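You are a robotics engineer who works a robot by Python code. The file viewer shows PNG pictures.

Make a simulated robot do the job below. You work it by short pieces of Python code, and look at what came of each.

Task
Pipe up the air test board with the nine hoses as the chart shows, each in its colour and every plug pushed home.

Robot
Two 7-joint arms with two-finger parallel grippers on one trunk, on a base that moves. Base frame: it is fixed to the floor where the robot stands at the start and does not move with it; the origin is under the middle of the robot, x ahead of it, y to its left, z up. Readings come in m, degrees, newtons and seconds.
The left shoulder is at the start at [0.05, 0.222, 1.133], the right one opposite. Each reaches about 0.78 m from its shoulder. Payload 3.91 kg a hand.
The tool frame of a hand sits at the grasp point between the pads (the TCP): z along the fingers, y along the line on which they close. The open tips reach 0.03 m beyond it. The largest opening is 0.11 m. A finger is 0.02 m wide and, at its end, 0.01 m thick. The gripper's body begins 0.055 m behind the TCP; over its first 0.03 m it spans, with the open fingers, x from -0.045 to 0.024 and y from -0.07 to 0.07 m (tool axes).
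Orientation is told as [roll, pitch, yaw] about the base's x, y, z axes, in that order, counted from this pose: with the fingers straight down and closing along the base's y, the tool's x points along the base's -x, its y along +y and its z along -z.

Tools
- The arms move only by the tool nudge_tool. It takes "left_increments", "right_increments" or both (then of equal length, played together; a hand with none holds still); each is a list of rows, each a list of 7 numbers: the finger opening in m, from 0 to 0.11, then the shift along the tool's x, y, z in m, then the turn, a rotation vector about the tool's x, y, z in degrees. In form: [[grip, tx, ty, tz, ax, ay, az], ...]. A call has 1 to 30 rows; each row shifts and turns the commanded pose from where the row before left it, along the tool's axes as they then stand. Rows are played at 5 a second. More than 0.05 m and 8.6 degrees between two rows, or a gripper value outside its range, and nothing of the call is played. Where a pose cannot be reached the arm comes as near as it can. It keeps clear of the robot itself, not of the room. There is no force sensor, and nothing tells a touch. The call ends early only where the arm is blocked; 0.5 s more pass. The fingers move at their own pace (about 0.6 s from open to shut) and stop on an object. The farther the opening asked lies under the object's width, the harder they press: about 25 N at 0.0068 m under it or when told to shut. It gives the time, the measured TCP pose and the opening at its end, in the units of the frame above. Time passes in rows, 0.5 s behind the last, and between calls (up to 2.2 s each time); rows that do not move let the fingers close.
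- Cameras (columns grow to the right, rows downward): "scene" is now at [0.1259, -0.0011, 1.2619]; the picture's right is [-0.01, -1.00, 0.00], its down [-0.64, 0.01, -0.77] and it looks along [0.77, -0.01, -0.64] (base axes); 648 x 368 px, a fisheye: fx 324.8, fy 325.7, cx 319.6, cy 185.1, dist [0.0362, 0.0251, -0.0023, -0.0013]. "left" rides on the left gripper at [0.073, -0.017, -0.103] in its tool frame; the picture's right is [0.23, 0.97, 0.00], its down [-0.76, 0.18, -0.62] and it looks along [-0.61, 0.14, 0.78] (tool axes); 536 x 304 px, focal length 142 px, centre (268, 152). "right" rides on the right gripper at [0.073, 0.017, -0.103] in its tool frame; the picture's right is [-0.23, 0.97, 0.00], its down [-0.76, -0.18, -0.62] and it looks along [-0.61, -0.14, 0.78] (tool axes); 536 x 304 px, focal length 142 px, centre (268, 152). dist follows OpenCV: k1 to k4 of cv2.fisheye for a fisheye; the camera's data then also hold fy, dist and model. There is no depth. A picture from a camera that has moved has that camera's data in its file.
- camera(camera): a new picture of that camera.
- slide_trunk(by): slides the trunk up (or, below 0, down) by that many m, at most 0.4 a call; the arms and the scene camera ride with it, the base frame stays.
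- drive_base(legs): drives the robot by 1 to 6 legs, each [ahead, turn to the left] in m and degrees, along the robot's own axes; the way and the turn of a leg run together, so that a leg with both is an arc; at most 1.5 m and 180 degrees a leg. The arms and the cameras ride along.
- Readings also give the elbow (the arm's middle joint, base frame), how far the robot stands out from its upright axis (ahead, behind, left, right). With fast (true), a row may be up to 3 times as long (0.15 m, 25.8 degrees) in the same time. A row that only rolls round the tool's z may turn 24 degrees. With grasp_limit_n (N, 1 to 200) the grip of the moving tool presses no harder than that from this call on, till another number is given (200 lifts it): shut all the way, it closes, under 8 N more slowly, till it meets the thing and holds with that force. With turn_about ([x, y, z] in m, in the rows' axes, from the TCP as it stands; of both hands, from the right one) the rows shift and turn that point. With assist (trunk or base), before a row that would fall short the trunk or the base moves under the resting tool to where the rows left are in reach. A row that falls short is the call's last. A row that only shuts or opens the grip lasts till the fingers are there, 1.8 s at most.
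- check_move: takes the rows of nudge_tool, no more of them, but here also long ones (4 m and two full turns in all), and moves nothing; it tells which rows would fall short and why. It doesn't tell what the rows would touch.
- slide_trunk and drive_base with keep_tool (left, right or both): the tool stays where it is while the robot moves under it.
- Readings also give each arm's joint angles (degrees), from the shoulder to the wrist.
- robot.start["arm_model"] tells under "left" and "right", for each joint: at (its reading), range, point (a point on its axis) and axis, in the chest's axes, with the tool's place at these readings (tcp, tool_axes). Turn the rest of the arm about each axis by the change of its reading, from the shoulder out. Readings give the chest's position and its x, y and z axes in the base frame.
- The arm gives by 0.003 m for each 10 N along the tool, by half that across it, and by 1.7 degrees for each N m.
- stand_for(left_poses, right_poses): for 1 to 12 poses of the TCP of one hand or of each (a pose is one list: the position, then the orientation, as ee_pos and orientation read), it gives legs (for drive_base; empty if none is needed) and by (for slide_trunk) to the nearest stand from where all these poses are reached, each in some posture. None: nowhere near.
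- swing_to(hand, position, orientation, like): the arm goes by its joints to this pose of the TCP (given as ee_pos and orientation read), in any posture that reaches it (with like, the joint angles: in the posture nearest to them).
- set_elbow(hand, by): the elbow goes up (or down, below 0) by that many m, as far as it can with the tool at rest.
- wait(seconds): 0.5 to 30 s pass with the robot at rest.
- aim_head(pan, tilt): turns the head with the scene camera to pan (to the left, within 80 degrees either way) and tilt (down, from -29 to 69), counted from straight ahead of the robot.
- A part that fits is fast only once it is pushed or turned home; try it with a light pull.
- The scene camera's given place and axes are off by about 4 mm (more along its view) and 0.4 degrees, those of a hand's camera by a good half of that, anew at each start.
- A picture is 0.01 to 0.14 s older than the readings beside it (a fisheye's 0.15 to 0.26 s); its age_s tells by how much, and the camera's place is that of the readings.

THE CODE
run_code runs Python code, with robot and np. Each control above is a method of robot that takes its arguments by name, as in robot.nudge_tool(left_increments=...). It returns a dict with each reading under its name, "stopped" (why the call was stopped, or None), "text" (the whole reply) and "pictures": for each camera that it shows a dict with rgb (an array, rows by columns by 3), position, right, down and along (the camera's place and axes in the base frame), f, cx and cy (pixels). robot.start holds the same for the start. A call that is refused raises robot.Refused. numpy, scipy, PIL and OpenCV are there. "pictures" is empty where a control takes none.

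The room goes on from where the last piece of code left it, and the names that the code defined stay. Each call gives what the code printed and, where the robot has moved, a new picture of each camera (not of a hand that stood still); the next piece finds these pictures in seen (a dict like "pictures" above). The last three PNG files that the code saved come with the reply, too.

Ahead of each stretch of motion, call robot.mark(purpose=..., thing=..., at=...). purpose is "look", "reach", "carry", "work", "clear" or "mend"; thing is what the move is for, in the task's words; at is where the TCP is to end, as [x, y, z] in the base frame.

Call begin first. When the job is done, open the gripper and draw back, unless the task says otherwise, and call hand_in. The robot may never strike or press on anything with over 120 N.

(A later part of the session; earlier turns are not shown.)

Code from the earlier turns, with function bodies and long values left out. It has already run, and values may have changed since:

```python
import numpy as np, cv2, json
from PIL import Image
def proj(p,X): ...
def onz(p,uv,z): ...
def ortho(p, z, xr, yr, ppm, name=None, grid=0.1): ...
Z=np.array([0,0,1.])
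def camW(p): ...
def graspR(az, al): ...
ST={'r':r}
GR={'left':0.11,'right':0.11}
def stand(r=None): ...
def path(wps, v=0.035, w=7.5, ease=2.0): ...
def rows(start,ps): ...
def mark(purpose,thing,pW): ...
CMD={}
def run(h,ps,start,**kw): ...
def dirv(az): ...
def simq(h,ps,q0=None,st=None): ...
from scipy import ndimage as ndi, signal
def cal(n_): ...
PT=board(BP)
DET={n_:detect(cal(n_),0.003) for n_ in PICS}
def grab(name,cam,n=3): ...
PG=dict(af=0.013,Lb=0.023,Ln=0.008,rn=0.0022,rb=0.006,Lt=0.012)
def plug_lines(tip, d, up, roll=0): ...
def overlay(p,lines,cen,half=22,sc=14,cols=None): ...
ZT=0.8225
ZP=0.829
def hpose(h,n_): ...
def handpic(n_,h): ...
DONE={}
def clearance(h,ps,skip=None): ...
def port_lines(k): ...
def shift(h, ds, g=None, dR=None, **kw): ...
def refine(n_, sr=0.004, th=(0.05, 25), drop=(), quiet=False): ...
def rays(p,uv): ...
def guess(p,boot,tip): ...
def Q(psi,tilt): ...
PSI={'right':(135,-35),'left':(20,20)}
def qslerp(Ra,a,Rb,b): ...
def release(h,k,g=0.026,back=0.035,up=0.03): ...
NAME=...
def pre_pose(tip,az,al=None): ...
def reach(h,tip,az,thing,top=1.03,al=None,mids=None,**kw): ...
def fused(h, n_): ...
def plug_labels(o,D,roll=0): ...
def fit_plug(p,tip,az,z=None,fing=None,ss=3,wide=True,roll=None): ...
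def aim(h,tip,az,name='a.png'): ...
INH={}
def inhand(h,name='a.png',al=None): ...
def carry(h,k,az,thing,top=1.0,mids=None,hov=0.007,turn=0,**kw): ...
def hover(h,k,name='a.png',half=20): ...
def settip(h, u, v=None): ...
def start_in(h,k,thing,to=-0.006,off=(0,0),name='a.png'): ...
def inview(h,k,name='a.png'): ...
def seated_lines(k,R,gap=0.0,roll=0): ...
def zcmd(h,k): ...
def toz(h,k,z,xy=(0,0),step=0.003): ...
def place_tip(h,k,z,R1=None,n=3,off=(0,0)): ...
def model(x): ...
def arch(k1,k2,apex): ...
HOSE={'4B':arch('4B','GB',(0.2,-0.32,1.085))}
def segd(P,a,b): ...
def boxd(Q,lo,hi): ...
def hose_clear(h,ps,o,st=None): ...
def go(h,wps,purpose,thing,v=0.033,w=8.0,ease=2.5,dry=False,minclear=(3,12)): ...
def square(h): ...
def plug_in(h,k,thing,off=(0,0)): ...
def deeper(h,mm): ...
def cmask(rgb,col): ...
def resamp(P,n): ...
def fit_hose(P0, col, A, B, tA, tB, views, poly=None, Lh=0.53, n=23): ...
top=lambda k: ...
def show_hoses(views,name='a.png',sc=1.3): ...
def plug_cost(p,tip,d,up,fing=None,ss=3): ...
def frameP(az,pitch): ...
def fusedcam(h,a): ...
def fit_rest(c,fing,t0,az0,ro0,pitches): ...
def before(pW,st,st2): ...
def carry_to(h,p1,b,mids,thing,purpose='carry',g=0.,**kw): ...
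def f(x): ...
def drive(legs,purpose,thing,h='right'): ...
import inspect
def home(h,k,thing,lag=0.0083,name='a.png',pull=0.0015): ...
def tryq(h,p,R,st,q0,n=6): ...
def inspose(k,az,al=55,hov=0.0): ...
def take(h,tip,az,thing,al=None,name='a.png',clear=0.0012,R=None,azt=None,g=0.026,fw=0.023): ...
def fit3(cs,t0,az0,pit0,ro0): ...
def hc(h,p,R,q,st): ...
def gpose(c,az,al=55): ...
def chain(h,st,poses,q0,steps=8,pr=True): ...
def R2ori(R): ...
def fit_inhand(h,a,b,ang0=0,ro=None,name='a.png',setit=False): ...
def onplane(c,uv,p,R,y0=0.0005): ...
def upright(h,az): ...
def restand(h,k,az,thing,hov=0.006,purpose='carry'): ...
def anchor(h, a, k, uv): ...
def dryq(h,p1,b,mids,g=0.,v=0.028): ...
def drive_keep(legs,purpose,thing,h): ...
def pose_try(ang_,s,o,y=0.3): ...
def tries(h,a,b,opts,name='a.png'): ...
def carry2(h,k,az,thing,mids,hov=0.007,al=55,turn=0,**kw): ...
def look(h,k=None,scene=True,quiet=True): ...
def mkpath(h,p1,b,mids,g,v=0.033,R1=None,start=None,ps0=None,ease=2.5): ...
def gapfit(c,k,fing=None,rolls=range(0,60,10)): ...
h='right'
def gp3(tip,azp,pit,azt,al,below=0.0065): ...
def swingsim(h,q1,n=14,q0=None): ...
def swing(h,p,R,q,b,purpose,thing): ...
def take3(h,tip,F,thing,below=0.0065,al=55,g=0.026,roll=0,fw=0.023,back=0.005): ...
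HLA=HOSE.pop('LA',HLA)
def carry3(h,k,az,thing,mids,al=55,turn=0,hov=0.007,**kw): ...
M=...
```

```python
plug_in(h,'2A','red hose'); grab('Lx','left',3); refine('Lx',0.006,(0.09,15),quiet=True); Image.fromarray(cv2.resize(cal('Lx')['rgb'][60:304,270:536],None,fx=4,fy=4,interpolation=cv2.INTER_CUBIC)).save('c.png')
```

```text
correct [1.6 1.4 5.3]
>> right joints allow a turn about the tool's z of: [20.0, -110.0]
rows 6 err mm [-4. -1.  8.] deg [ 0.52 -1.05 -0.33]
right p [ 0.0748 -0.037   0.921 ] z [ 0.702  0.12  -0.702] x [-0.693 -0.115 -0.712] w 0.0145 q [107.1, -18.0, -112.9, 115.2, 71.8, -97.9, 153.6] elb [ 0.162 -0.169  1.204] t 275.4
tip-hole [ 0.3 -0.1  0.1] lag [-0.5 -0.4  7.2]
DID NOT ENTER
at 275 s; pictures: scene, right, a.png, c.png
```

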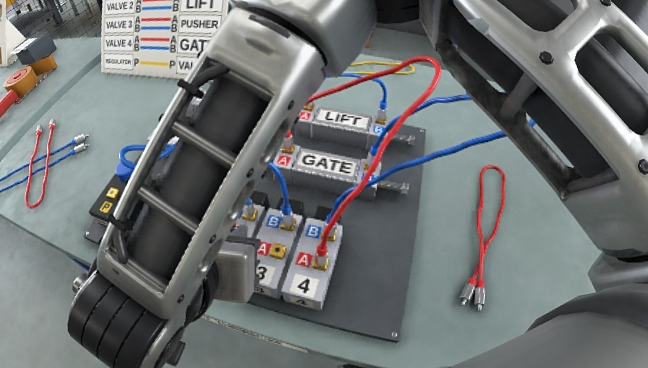

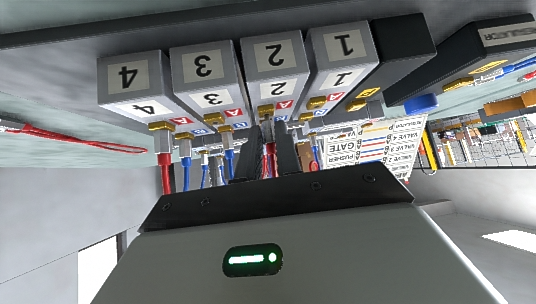

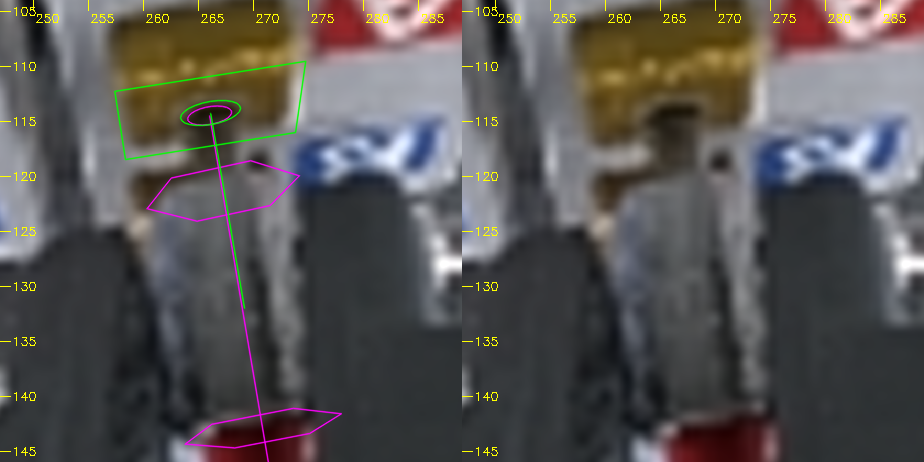

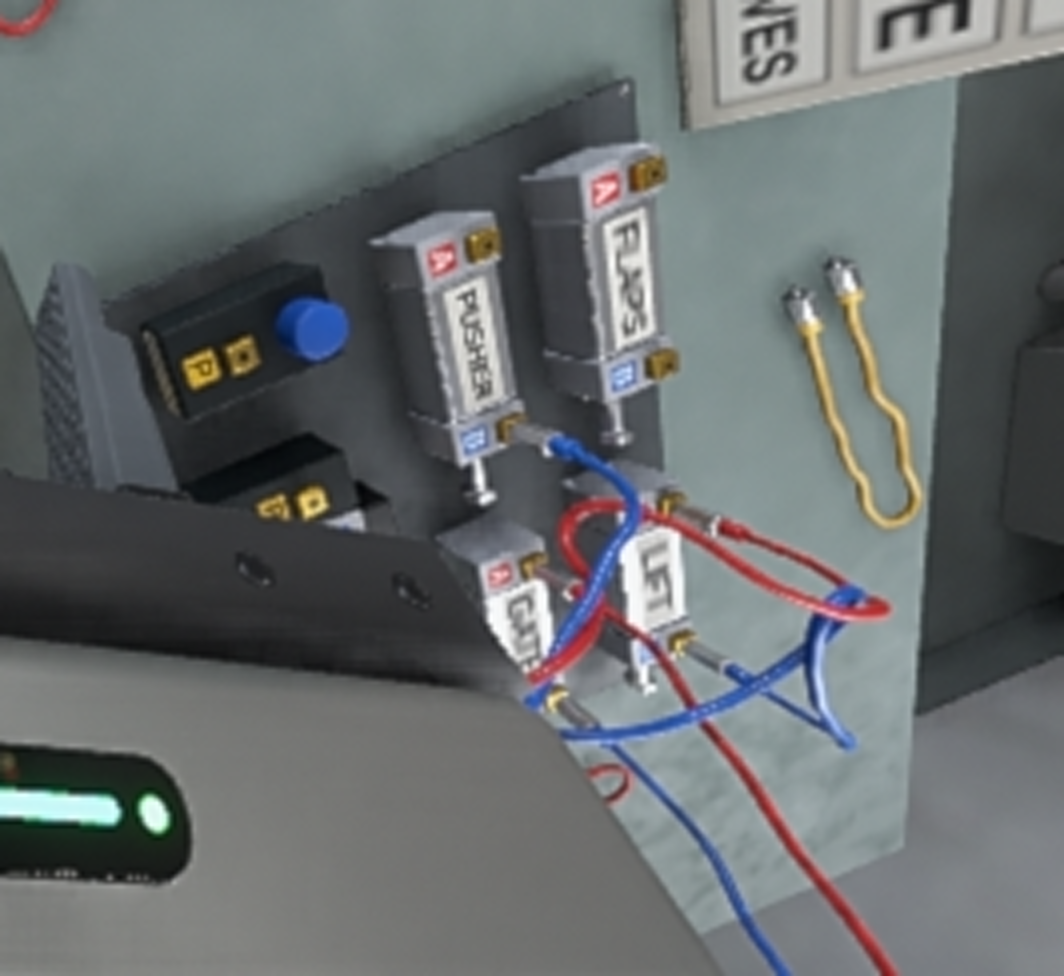

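```python
INH[h]['tip']=INH[h]['tip']-0.0007*INH[h]['d']; deeper(h,2.2)
def retry_in(h,k,thing,to=-0.007,name='a.png'):
    p,R=CMD[h]; e=p+R@INH[h]['tip']-PT['h'+k]; print('correct',(e*1e3).round(1)); z0=e[2]
    zs=[z0*0.4,0.0012,0.0012,0.0005]+list(np.linspace(0.0005,to,4)[1:]); fr=[0,0.3,1,1,1,1,1]
    mark('mend',thing+' plug into '+NAME[k],p+[-e[0],-e[1],to-z0])
    shift(h,[[-e[0]*f,-e[1]*f,z-z0] for f,z in zip(fr,zs)]); return inview(h,k,name)
retry_in(h,'2A','red hose')
```

```text
correct [ 2.   0.1 -7.6]
>> right joints allow a turn about the tool's z of: [20.0, -110.0]
rows 7 err mm [-1.7 -0.2  4. ] deg [ 0.52 -0.24  0.11]
right p [ 0.075  -0.0364  0.9176] z [ 0.691  0.126 -0.712] x [-0.702 -0.121 -0.702] w 0.0139 q [106.7, -18.0, -112.9, 115.2, 71.8, -97.6, 153.5] elb [ 0.165 -0.168  1.202] t 277.1
tip-hole [-0.2 -0.3 -3.2] lag [-0.3 -0.6  3.6]
at 277 s; pictures: scene, a.png
```

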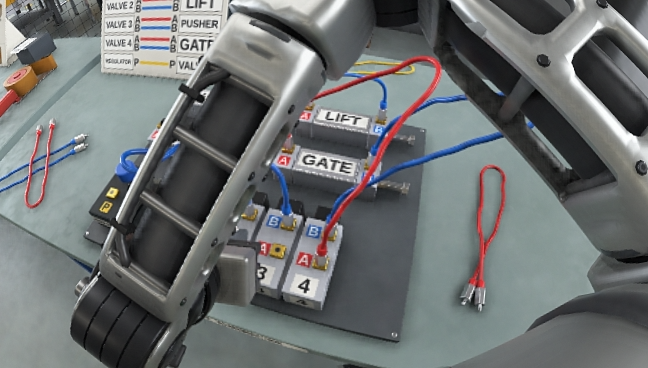

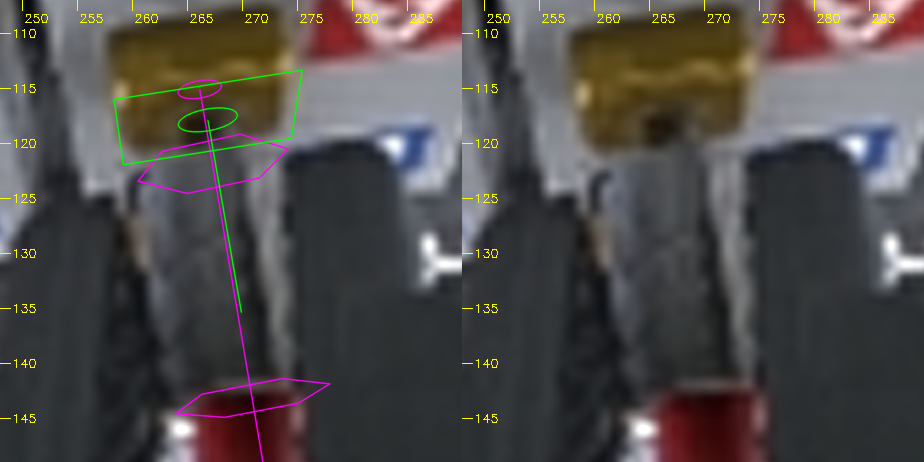

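```python
INH[h]['tip']=INH[h]['tip']-0.0007*INH[h]['d']; e=home(h,'2A','red hose')
def seatcheck(h,ks,name='b.png',held=None,gam=0.7):
    grab('X',h,6); refine('X',0.006,(0.09,15),drop=tuple('h'+k for k in ks),quiet=True); c=cal('X'); c2=dict(c); c2['rgb']=np.clip(255*(c['rgb']/255.)**gam*1.05,0,255).astype(np.uint8); p,R=hpose(h,'X'); ims=[]
    for k in ks:
        ro,g=gapfit(c,k,(p,R,ST['r'][h+'_gripper_width'])); co=np.array([x[1] for x in g]); print(k,'roll',ro,'gap',g[int(co.argmin())][0],co.round(1))
        up=c['position']-PT['h'+k]; up[2]=0; up/=np.linalg.norm(up); L=plug_lines(PT['h'+k]+[0,0,-PG['Ln']],-Z,up,-ro)[1:4]+port_lines(k)[:1]
        ims.append(np.vstack([overlay(c2,L,PT['h'+k]+[0,0,0.013],22,9),overlay(c2,[],PT['h'+k]+[0,0,0.013],22,9)]))
    print(len(DET['X']),'marks'); Image.fromarray(np.hstack(ims)).save(name)
seatcheck(h,['2A','4A','3B','4B'])
```

```text
>> right joints allow a turn about the tool's z of: [20.0, -110.0]
rows 9 err mm [-2.3  0.  -4. ] deg [0.26 0.43 0.27]
right p [ 0.0745 -0.0362  0.9094] z [ 0.682  0.124 -0.721] x [-0.709 -0.126 -0.693] w 0.0139 q [105.9, -17.9, -113.6, 115.0, 71.2, -97.0, 153.5] elb [ 0.169 -0.166  1.2  ] t 279.1
tip-hole [ 0.3  0.2 -9.7] lag [ 0.6  0.1 -3. ]
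2A roll 50 gap 0 [21.3 20.9 20.8 20.8 21.  21.3 21.6]
4A roll 10 gap 1.5 [25.2 24.4 23.7 23.1 22.8 22.8 22.9]
3B roll 40 gap 0.5 [24.3 23.8 23.3 23.1 23.2 23.5 23.8]
4B roll 10 gap 1.5 [22.6 22.1 21.6 21.3 21.1 21.  21. ]
12 marks
at 279 s; pictures: scene, right, a.png, b.png
```

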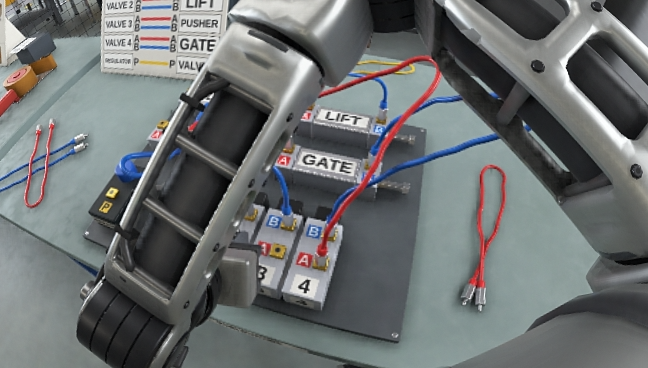

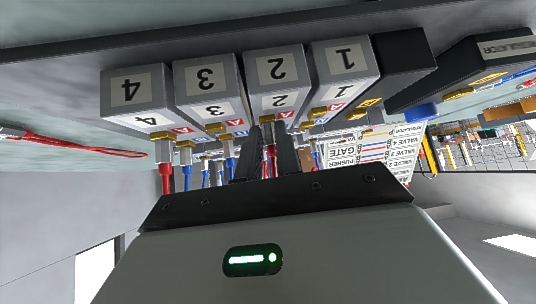

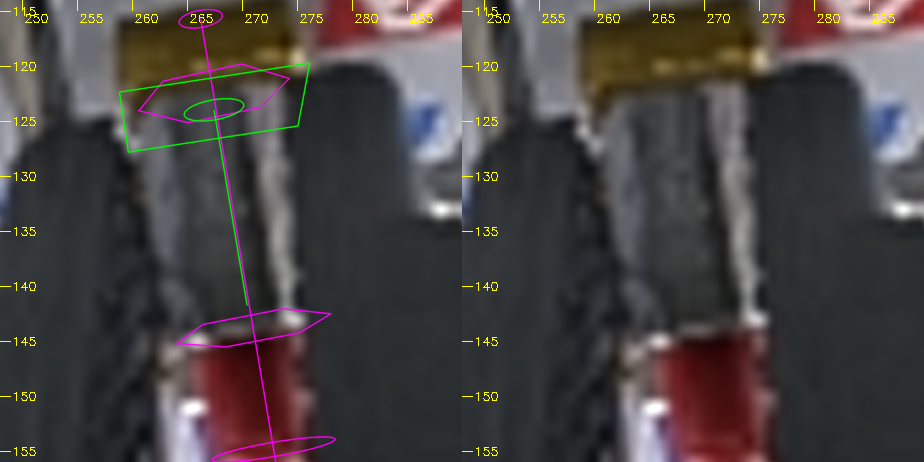

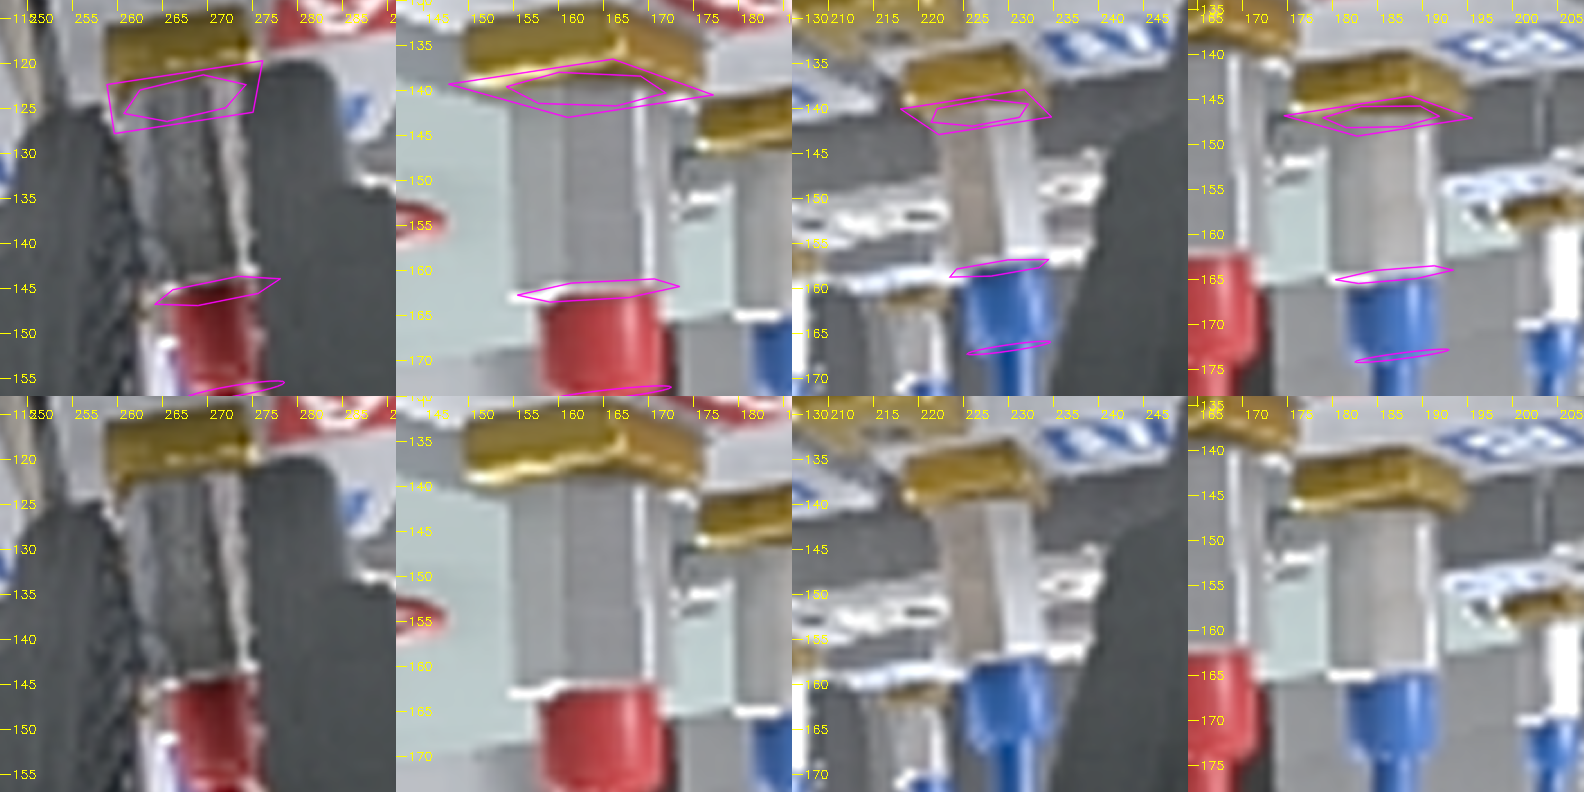

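```python
c=cal('Sred'); Image.fromarray(np.hstack([overlay(c,[],np.array([0.125,-0.362,ZP]),34,9),overlay(cal('R89'),[],np.array([0.125,-0.362,ZP]),25.5,12),overlay(cal('R71'),[],np.array([0.125,-0.362,ZP]),17,18)])).save('a.png')
print(ST['r']['right_joint angles'],PSI)
s=stand()
for az in (140,160,180):
  for al in (55,40,25):
    gP,gR=gpose((0.125,-0.36),az,al)
    for q_ in ([90,90,-100,130,-40,100,-150],[90,90,-100,130,140,-100,30]):
        q,e=tryq(h,gP,gR,s,q_,10); print(az,al,q.round(0),round(e,4),hc(h,gP,gR,q,s))
```

```text
[105.9, -17.9, -113.6, 115.0, 71.2, -97.0, 153.5] {'right': (-170, -44), 'left': (55, 25)}
140 55 [  74.   96. -113.  119.  -47.   65. -115.] 0.0 (108, 153, array([ 0.121 , -0.663 ,  1.1253]))
140 55 [  74.   96. -113.  119.  133.  -65.   65.] 0.0 (108, 153, array([ 0.121 , -0.663 ,  1.1253]))
140 40 [  76.  100. -109.  131.  -66.   61.  -96.] 0.0001 (82, 121, array([ 0.1039, -0.6709,  1.1309]))
140 40 [  76.  100. -109.  131.  114.  -61.   84.] 0.0001 (82, 121, array([ 0.104 , -0.6709,  1.1309]))
140 25 [ 64.  99. -95. 141. -86.  60. -76.] 0.0052 (67, 75, array([ 0.1129, -0.6668,  1.1386]))
140 25 [ 64.  99. -95. 141.  94. -60. 104.] 0.0052 (67, 74, array([ 0.1132, -0.6666,  1.1389]))
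160 55 [  76.   85. -111.  115.  -51.   77. -119.] 0.0 (96, 148, array([ 0.1684, -0.6326,  1.1113]))
160 55 [  76.   85. -111.  115.  129.  -77.   61.] 0.0 (96, 148, array([ 0.1685, -0.6326,  1.1113]))
160 40 [  78.   90. -108.  128.  -67.   72. -105.] 0.0 (77, 98, array([ 0.1484, -0.6472,  1.1194]))
160 40 [  78.   90. -108.  128.  113.  -72.   75.] 0.0 (77, 98, array([ 0.1484, -0.6472,  1.1193]))
160 25 [  79.   93. -106.  140.  -85.   70.  -89.] 0.0 (49, 54, array([ 0.1386, -0.6533,  1.1225]))
160 25 [  79.   92. -106.  140.   95.  -70.   91.] 0.0 (49, 54, array([ 0.1387, -0.6533,  1.1225]))
180 55 [  77.   74. -110.  113.  -56.   86. -122.] 0.0 (85, 119, array([ 0.2082, -0.5944,  1.0997]))
180 55 [  77.   74. -110.  113.  124.  -86.   58.] 0.0 (85, 119, array([ 0.2083, -0.5944,  1.0997]))
180 40 [  79.   80. -108.  126.  -69.   81. -112.] 0.0001 (69, 74, array([ 0.1876, -0.6165,  1.1106]))
180 40 [  79.   80. -108.  126.  111.  -81.   68.] 0.0001 (69, 74, array([ 0.1877, -0.6164,  1.1106]))
180 25 [  80.   85. -106.  138.  -85.   77. -101.] 0.0 (32, 37, array([ 0.1697, -0.6319,  1.1161]))
180 25 [  80.   85. -106.  138.   95.  -77.   79.] 0.0 (32, 37, array([ 0.1698, -0.6319,  1.1161]))
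at 279 s; pictures: a.png
```

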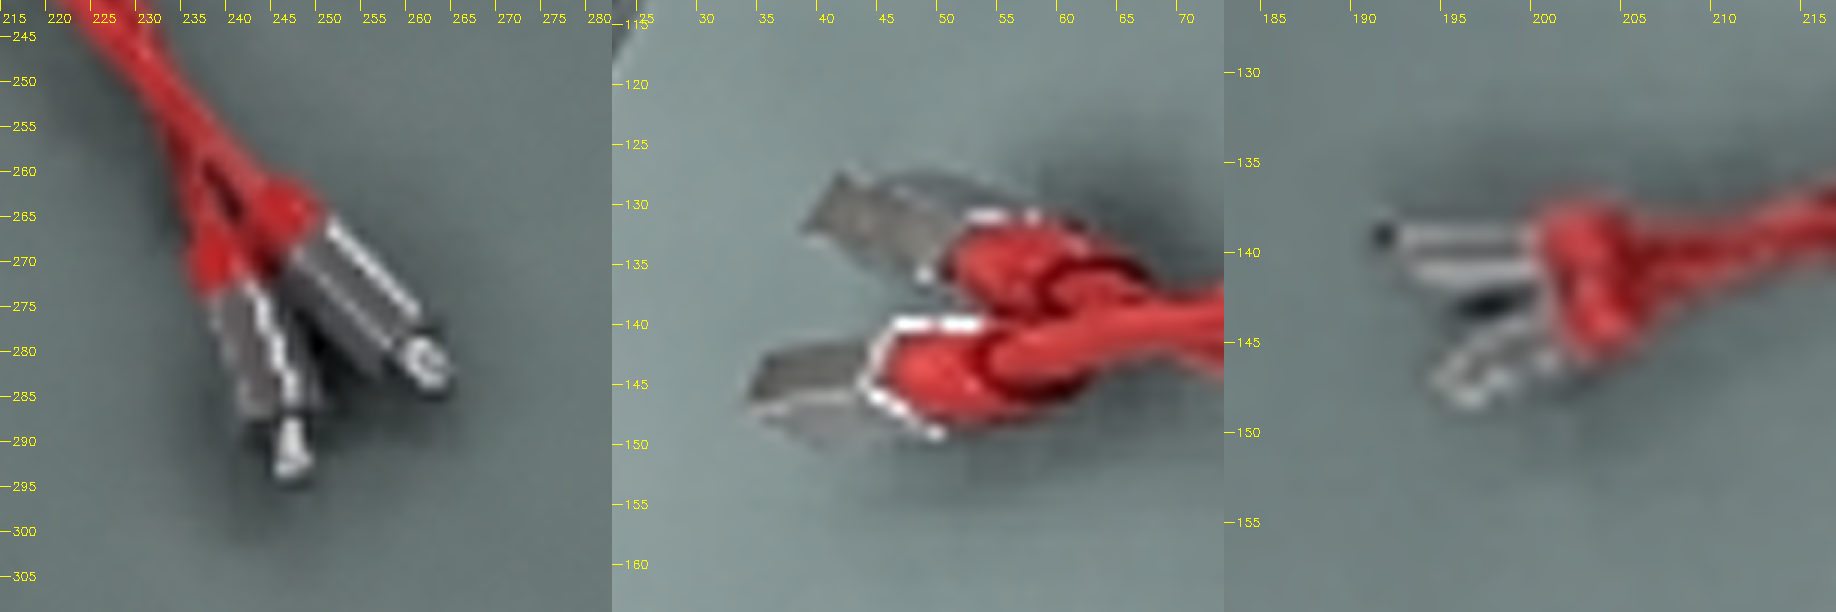

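```python
h='right'; p0,R0_=CMD[h]
def wp_path(h,wps,g=0.026,v=0.033,ease=2.5,start=None):
    p0,R0_=start or CMD[h]; W=[(p0,R0_,g)]+[(np.array(m,float),R0_ if b is None else graspR(*b) if len(b)==2 else b,g) for m,b in wps]
    ps=path(W,v=v,w=8,ease=ease); o=simq(h,ps); cl=clearance(h,ps)
    print(h,'rows',len(ps),'clear',cl.min(1),[x[0].round(0).astype(int).tolist() for x in o[::4]+[o[-1]]],round(max(e for _,e in o),4)); hose_clear(h,ps,o); return ps
ps=wp_path(h,[(p0-0.024*dirv(10)+[0,0,0.025],(-170,-42)),((0.06,-0.04,1.03),(-165,-33)),((0.11,-0.06,1.16),(-150,-20)),((0.24,-0.17,1.20),(-140,0)),((0.33,-0.33,1.16),(-150,20))])
print(robot.check_move(right_increments=rows(CMD[h],ps))['text'])
```

```text
right rows 22 clear [ 8 83] [[103, -17, -111, 115, 70, -102, 152], [113, -6, -91, 118, 87, -101, 137], [123, 11, -79, 110, 105, -99, 103], [125, 30, -82, 100, 119, -105, 67], [135, 42, -104, 90, 129, -112, 41], [149, 45, -139, 84, 135, -112, 24], [149, 45, -140, 84, 135, -112, 23]] 0.0001
to hoses: hand [44, 66, 73, 63, 47, 36, 45, 82, 99, 93, 105] arm [57, 64, 74, 85, 93, 96, 103, 112, 126, 137, 142]
right hand would fall short: row 9, 10, 11, 12, 13, 14, 15, 16, 17, 18 (row 9: the arm would meet the robot's body; short by 0.032 m and 5.0 degrees; another posture of the arm reaches the last pose; with assist the robot looks for a place from which the rows are in reach)
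at 279 s; pictures: scene
```

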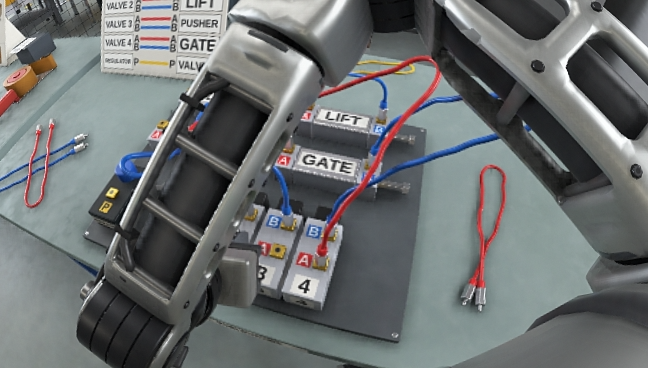

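```python
for W_ in ([(p0-0.024*dirv(10)+[0,0,0.025],(-170,-42)),((0.075,-0.02,1.03),(-163,-35)),((0.15,0.0,1.14),(-145,-22)),((0.27,-0.08,1.19),(-135,-10)),((0.33,-0.30,1.15),(-160,15))],
          [(p0-0.024*dirv(10)+[0,0,0.025],(-170,-42)),((0.08,-0.01,1.04),(-160,-35)),((0.18,0.02,1.15),(-135,-28)),((0.29,-0.08,1.19),(-125,-15)),((0.33,-0.31,1.14),(-150,10))]):
    ps=wp_path(h,W_); tx=robot.check_move(right_increments=rows(CMD[h],ps))['text']; print(tx)
    if 'every row' in tx: break
```

```text
right rows 23 clear [ 8 83] [[103, -17, -111, 115, 70, -102, 152], [112, -7, -93, 115, 82, -101, 134], [117, 8, -83, 101, 95, -96, 91], [119, 20, -83, 86, 105, -100, 56], [123, 34, -92, 82, 116, -108, 41], [134, 48, -114, 85, 126, -112, 42], [138, 51, -120, 87, 128, -112, 43]] 0.0002
to hoses: hand [44, 64, 68, 53, 53, 41, 33, 48, 84, 88, 81, 87] arm [57, 64, 72, 76, 77, 79, 84, 91, 101, 114, 128, 133]
every row is in reach
at 279 s; pictures: scene
```

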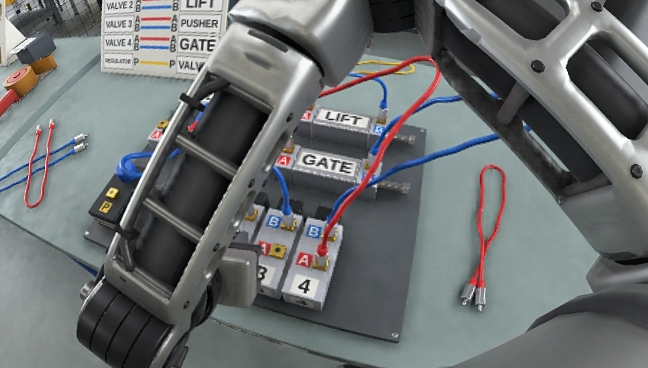

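```python
ps=[(p0,R0_,0.026)]+ps; mark('clear','plug in port '+NAME['2A'],ps[-1][0]); run(h,ps,CMD[h]); DONE['2A']=True; PSI[h]=(-160,15)
a,b=look(h); CMD[h]=fused(h,a)[:2]; grab('Lx','left',3); refine('Lx',0.006,(0.09,15),quiet=True); print(a,b)
Image.fromarray(cv2.resize(cal(b)['rgb'][0:280,90:450],None,fx=3.5,fy=3.5,interpolation=cv2.INTER_CUBIC)).save('a.png')
Image.fromarray(cv2.resize(cal('Lx')['rgb'][100:304,290:536],None,fx=4,fy=4,interpolation=cv2.INTER_CUBIC)).save('c.png')
```

```text
>> right joints allow a turn about the tool's z of: [140.0, -210.0]
rows 24 err mm [-3.3 -1.1 -1.3] deg [-0.03  0.09 -0.05]
right p [ 0.3267 -0.3011  1.1487] z [-0.245 -0.089 -0.965] x [-0.908 -0.329  0.261] w 0.0262 q [135.6, 52.4, -117.1, 87.5, 126.6, -112.8, 44.2] elb [ 0.221 -0.52   1.267] t 284.6
R101 S101
at 285 s; pictures: scene, right, a.png, c.png
```

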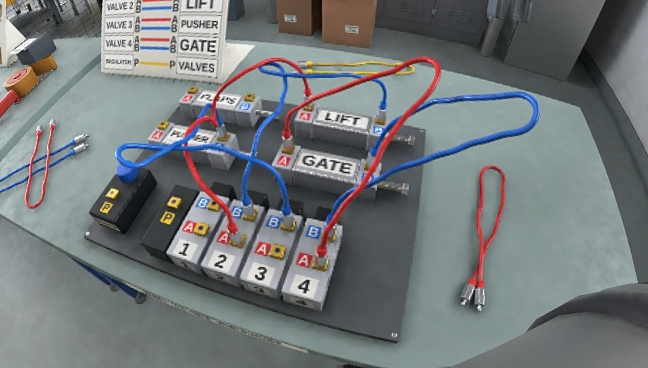

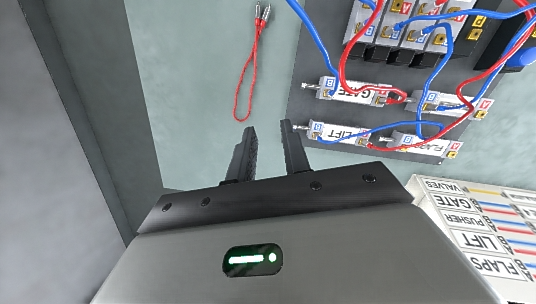

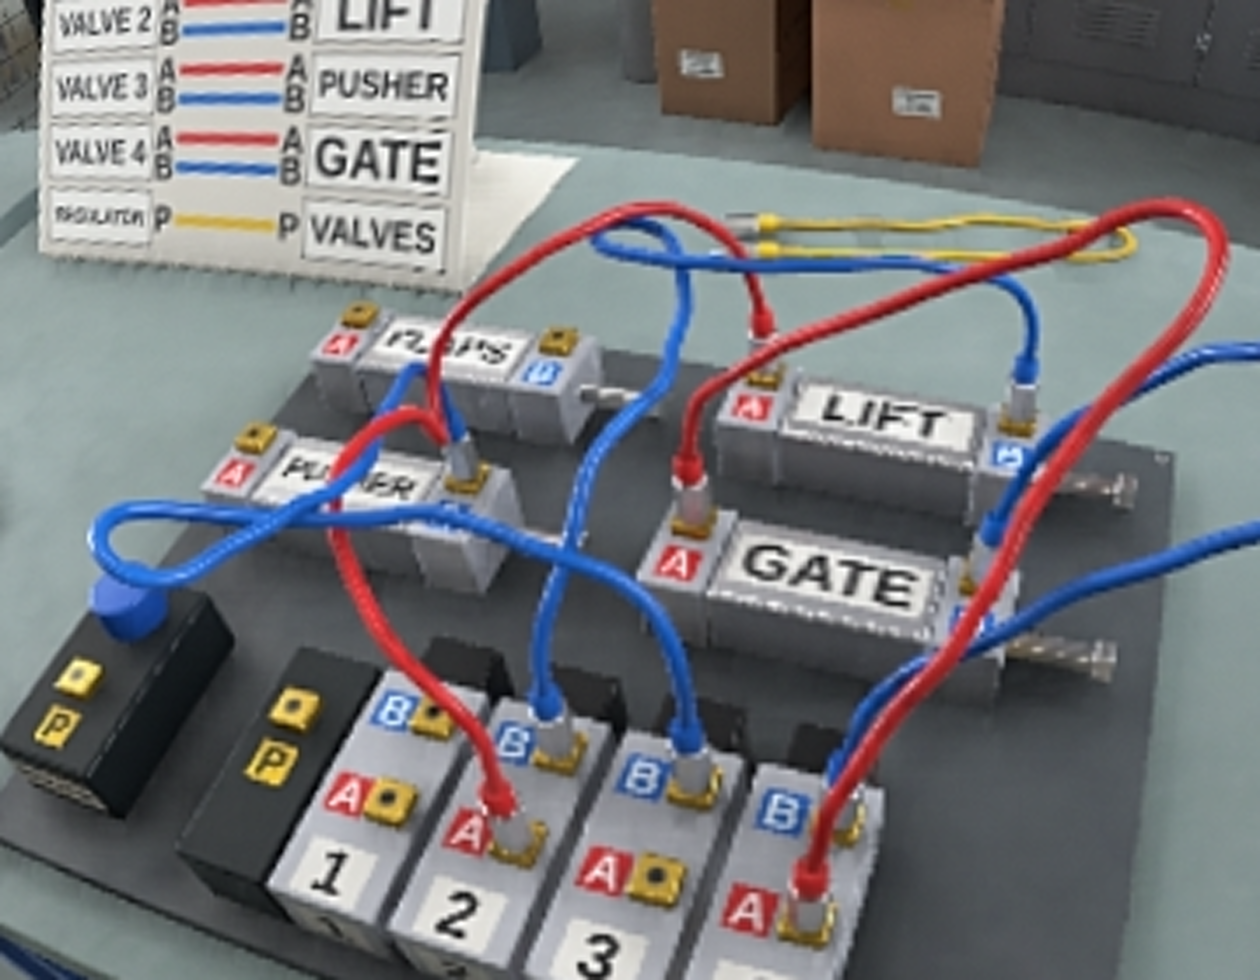

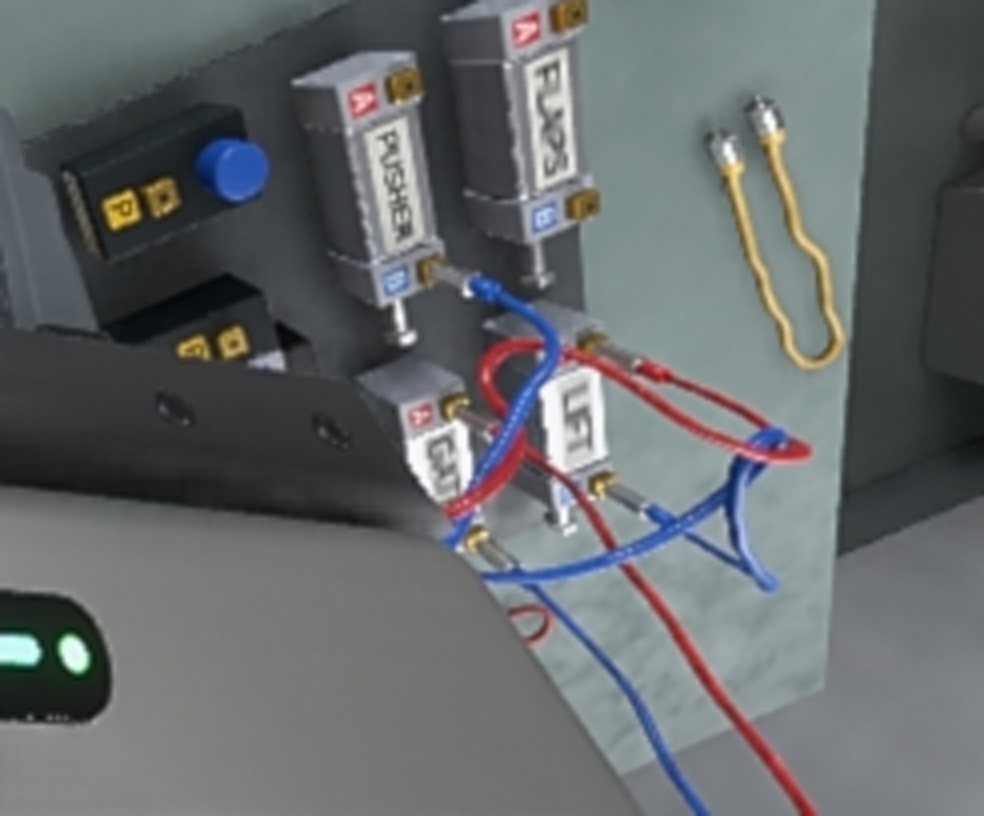

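```python
cS,cR,cL=cal('S101'),cal('R101'),cal('Lx')
Image.fromarray(cv2.resize(cR['rgb'][0:180,330:536],None,fx=5.5,fy=5.5,interpolation=cv2.INTER_CUBIC)).save('c.png')
zs=lambda P: np.array(P,float)/3.5+[89.5,-0.5]
def lift_poly(poly,zfun):
    P,_=resamp(poly,40); return np.array([onz(cS,uv,zfun(i/39)) for i,uv in enumerate(P)])
def best_fit(k1,k2,col,poly,views,zms):
    res=[]
    for zm in zms:
        P0=lift_poly(poly,lambda t:0.916+(zm-0.916)*np.sin(np.pi*t)**0.6); P0[0]=top(k1); P0[-1]=top(k2)
        P=fit_hose(P0,col,top(k1),top(k2),Z,Z,views,(cS,poly)); sc=0
        for v in views:
            D=ndi.distance_transform_edt(~cmask(v['rgb'],col)); uv=proj(v,P); sc+=np.minimum(ndi.map_coordinates(D,[uv[:,1],uv[:,0]],order=1,cval=6),6).mean()
        res.append((sc,P))
    res.sort(key=lambda x:x[0]); print(k1,[round(r[0],2) for r in res],res[0][1][::3].round(3).tolist()); return res[0][1]
V=[cS,cR,cL]
HOSE['3B']=best_fit('3B','PB','b',zs([(688,730),(680,650),(640,590),(560,550),(460,512),(360,520),(240,515),(140,510),(100,535),(115,570),(170,577),(260,530),(340,485),(380,430),(415,370),(445,390),(457,430)]),V,(0.97,1.01,1.05))
HOSE['2B']=best_fit('2B','LB','b',zs([(543,690),(545,620),(570,540),(590,460),(640,405),(672,360),(685,290),(670,235),(630,222),(597,240),(650,258),(760,265),(880,262),(980,275),(1020,300),(1027,355)]),V,(1.0,1.03,1.07))
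HOSE['2A']=best_fit('2A','LA','r',zs([(497,785),(470,725),(400,660),(350,580),(333,500),(350,445),(410,415),(440,435),(432,390),(455,310),(530,255),(620,212),(680,212),(740,255),(762,310)]),V,(0.98,1.02,1.06))
show_hoses([cS,cR],'a.png',1.6)
```

```text
3B [np.float64(6.68), np.float64(7.8), np.float64(8.26)] [[0.141, -0.088, 0.916], [0.146, -0.084, 0.956], [0.149, -0.057, 0.984], [0.151, -0.017, 0.992], [0.145, 0.023, 0.988], [0.133, 0.061, 0.993], [0.109, 0.085, 1.011], [0.084, 0.063, 1.019], [0.112, 0.038, 1.01], [0.15, 0.034, 0.997], [0.187, 0.043, 0.982], [0.224, 0.057, 0.972], [0.256, 0.068, 0.952], [0.273, 0.075, 0.916]]
2B [np.float64(1.98), np.float64(2.78), np.float64(9.77)] [[0.141, -0.032, 0.916], [0.156, -0.037, 0.953], [0.185, -0.042, 0.979], [0.224, -0.049, 0.987], [0.264, -0.047, 0.988], [0.303, -0.036, 0.987], [0.329, -0.01, 0.988], [0.301, -0.003, 1.0], [0.292, -0.04, 1.002], [0.306, -0.078, 0.997], [0.327, -0.112, 0.991], [0.349, -0.143, 0.978], [0.371, -0.165, 0.953], [0.382, -0.175, 0.916]]
2A [np.float64(7.55), np.float64(8.41), np.float64(8.46)] [[0.099, -0.032, 0.916], [0.091, -0.042, 0.954], [0.082, -0.045, 0.993], [0.087, -0.026, 1.026], [0.118, -0.006, 1.039], [0.157, -0.003, 1.032], [0.192, 0.01, 1.017], [0.223, 0.029, 1.0], [0.259, 0.043, 0.988], [0.297, 0.037, 0.985], [0.324, 0.008, 0.993], [0.349, -0.02, 0.984], [0.37, -0.036, 0.954], [0.382, -0.043, 0.916]]
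at 285 s; pictures: c.png, a.png
```

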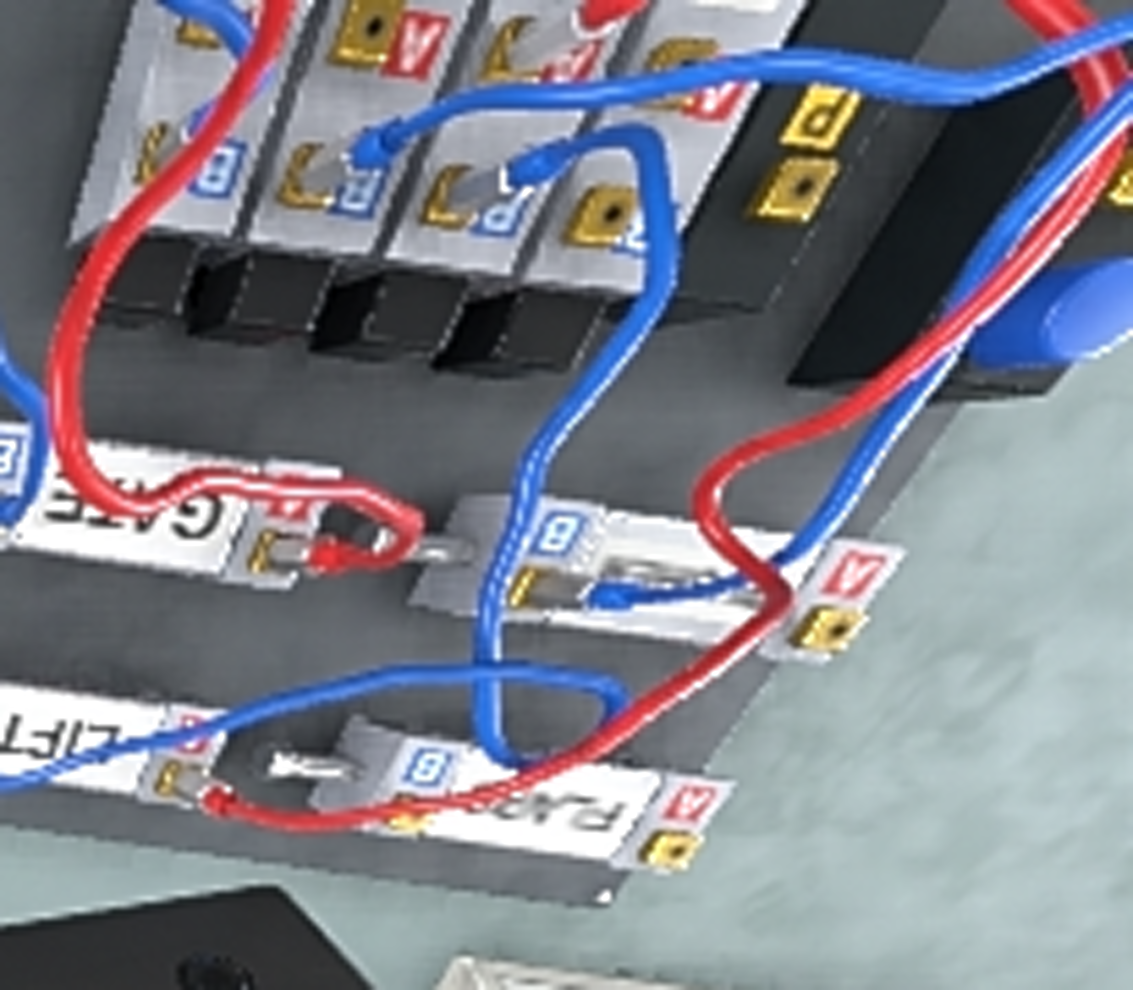

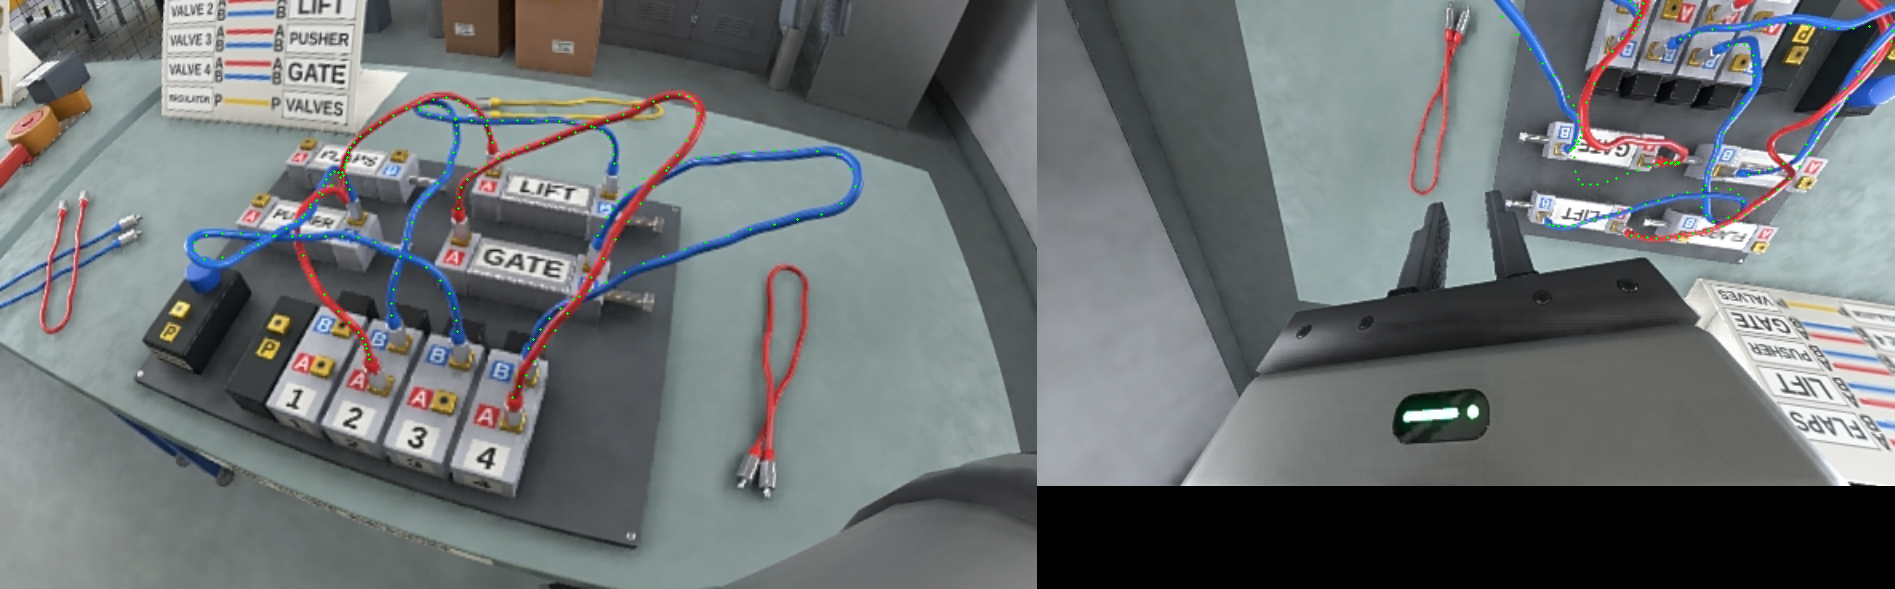

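```python
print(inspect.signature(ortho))
c=cal('R94'); ortho(c,ZT+0.003,(0.52,0.72),(-0.28,0.10),2400,'a.png',0.02)
cst=camW(robot.start['pictures']['scene']); print([onz(cst,uv,0.0).round(2).tolist() for uv in ((186,72),(292,72),(305,72),(615,95),(130,85))])
ortho(cal('Lx'),ZT+0.003,(0.0,0.55),(0.22,0.70),1700,'b.png',0.05)
```

```text
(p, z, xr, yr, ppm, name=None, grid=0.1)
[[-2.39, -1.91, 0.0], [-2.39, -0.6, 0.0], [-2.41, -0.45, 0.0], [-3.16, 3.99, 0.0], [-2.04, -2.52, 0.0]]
at 285 s; pictures: a.png, b.png
```

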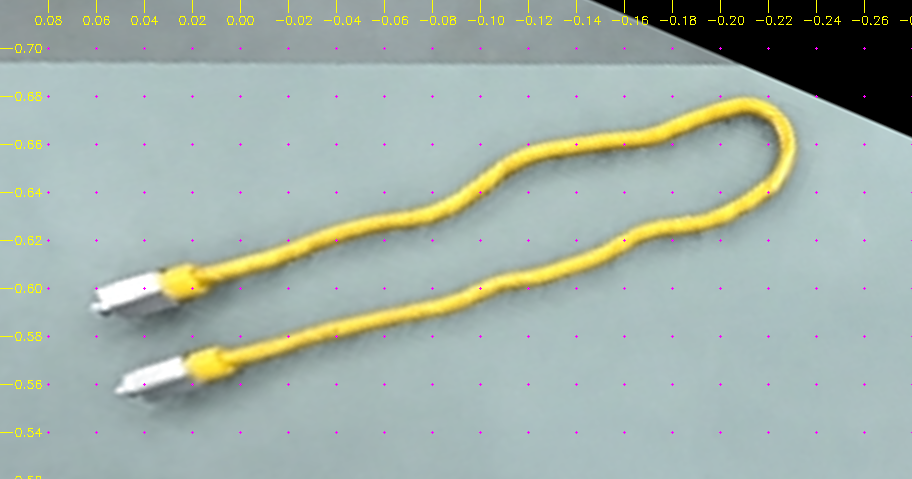

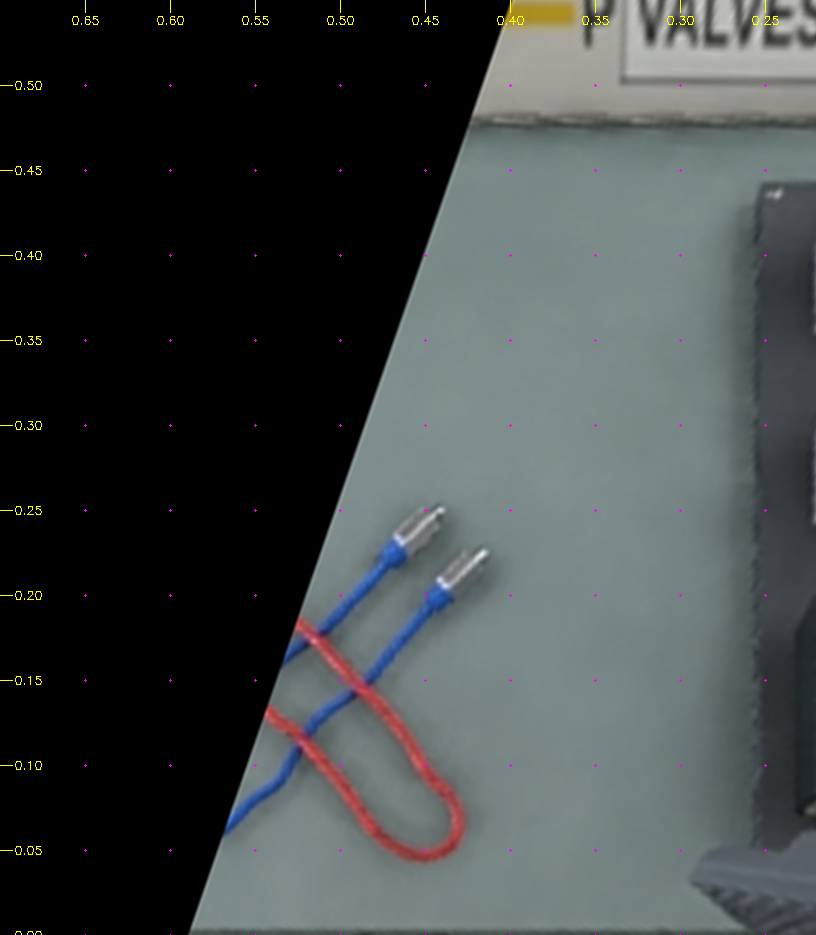

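```python
h='right'
def hosepose(c,az,al,clear=0.0):
    R=graspR(az,al); return np.array([c[0],c[1],ZT+clear])-R@[-0.01,0,0.03],R
gP,gR=hosepose((0.665,-0.227),22,52); pre=gP-0.02*gR[:,2]+[0,0,0.025]
ps=wp_path(h,[((0.42,-0.33,1.09),(-100,15)),((0.54,-0.29,0.99),(-25,35)),(pre,(22,52))],g=0.022,v=0.035)
print(robot.check_move(right_increments=rows(CMD[h],ps))['text']); q,e=tryq(h,gP,gR,stand(),simq(h,ps)[-1][0]); print(q.round(0),e,hc(h,gP,gR,q,stand()))
```

```text
right rows 26 clear [37 62] [[137, 52, -120, 87, 127, -112, 41], [133, 51, -120, 83, 117, -112, 6], [123, 51, -114, 78, 102, -109, -30], [113, 49, -108, 77, 85, -103, -60], [103, 49, -102, 78, 68, -91, -85], [90, 50, -98, 75, 53, -66, -108], [79, 46, -97, 58, 55, -29, -134], [79, 46, -96, 56, 57, -27, -137]] 0.0002
to hoses: hand [87, 96, 111, 113, 107, 108, 116, 124, 135, 123, 118, 108, 114] arm [134, 133, 129, 124, 117, 110, 103, 97, 91, 86, 83, 78, 69]
every row is in reach
[  74.   38.  -97.   43.   66.  -21. -146.] 0.00013166903332897573 (129, 45, array([ 0.2746, -0.4255,  1.0635]))
at 285 s; pictures: scene
```

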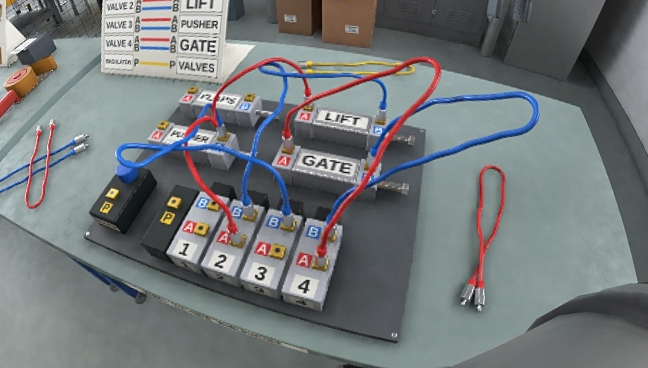

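```python
mark('reach','yellow hose',ps[-1][0]); run(h,ps,CMD[h]); PSI[h]=(22,52)
a,b=look(h); c,p,R=fusedcam(h,a); print(a,fused(h,a)[2]); CMD[h]=((p+CMD[h][0])/2,R)
ortho(c,ZT+0.003,(0.61,0.71),(-0.27,-0.15),5000,'a.png',0.01)
```

```text
>> right joints allow a turn about the tool's z of: [360.0, -60.0]
rows 26 err mm [0.9 0.7 3.1] deg [0.13 0.16 0.09]
right p [ 0.635  -0.2388  0.8893] z [ 0.728  0.298 -0.617] x [0.573 0.23  0.787] w 0.0219 q [91.1, 42.5, -122.1, 56.3, 65.9, -19.0, -127.5] elb [ 0.28  -0.446  1.12 ] t 290.3
no marks
R102 [[-0.2 -0.1  0.5]
 [ 0.   0.7 -0.2]]
at 290 s; pictures: scene, right, a.png
```

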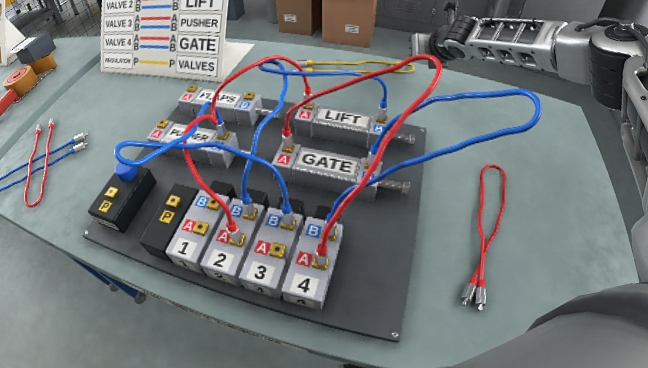

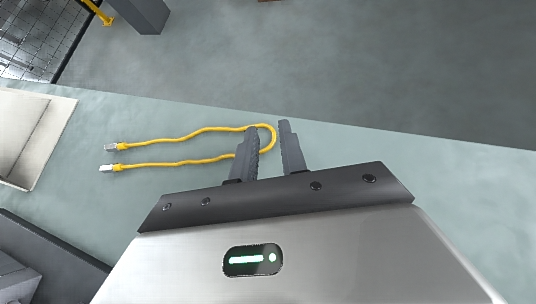

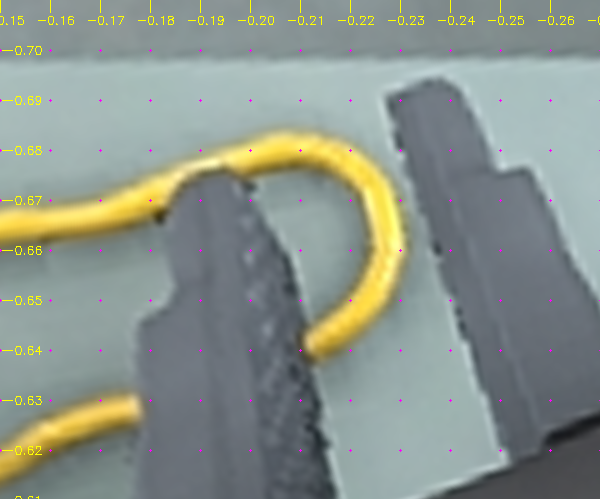

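```python
CMD[h]=(p,R); gP,gR=hosepose((0.666,-0.2268),20,52,-0.0003)
ps=path([(p,R,0.022),(gP+[0,0,0.013]-0.003*dirv(20),gR,0.018),(gP,gR,0.018)],v=0.013,ease=2); ps+=[ps[-1],(gP,gR,0.0)]
tx=robot.check_move(right_increments=rows((p,R),ps))['text']; print(tx)
if 'every row' in tx:
    mark('reach','yellow hose',gP); run(h,ps,(p,R)); PSI[h]=(20,52); a,b=look(h); c,p,R=fusedcam(h,a); print('corner',((p+R@[-0.01,0,0.03])[2]-ZT)*1e3)
    Image.fromarray(cv2.resize(c['rgb'][100:170,225:310],None,fx=10,fy=10,interpolation=cv2.INTER_CUBIC)).save('a.png')
```

```text
every row is in reach
>> right joints allow a turn about the tool's z of: [360.0, -60.0]
rows 8 err mm [-0.9 -0.4 -1.6] deg [0.12 0.04 0.01]
right p [ 0.6486 -0.2332  0.8469] z [ 0.74   0.271 -0.616] x [0.579 0.209 0.788] w 0.0054 q [83.5, 35.6, -121.0, 43.5, 70.8, -15.3, -130.4] elb [ 0.281 -0.412  1.088] t 292.3
no marks
corner -1.713402394466601
at 292 s; pictures: scene, right, a.png
```

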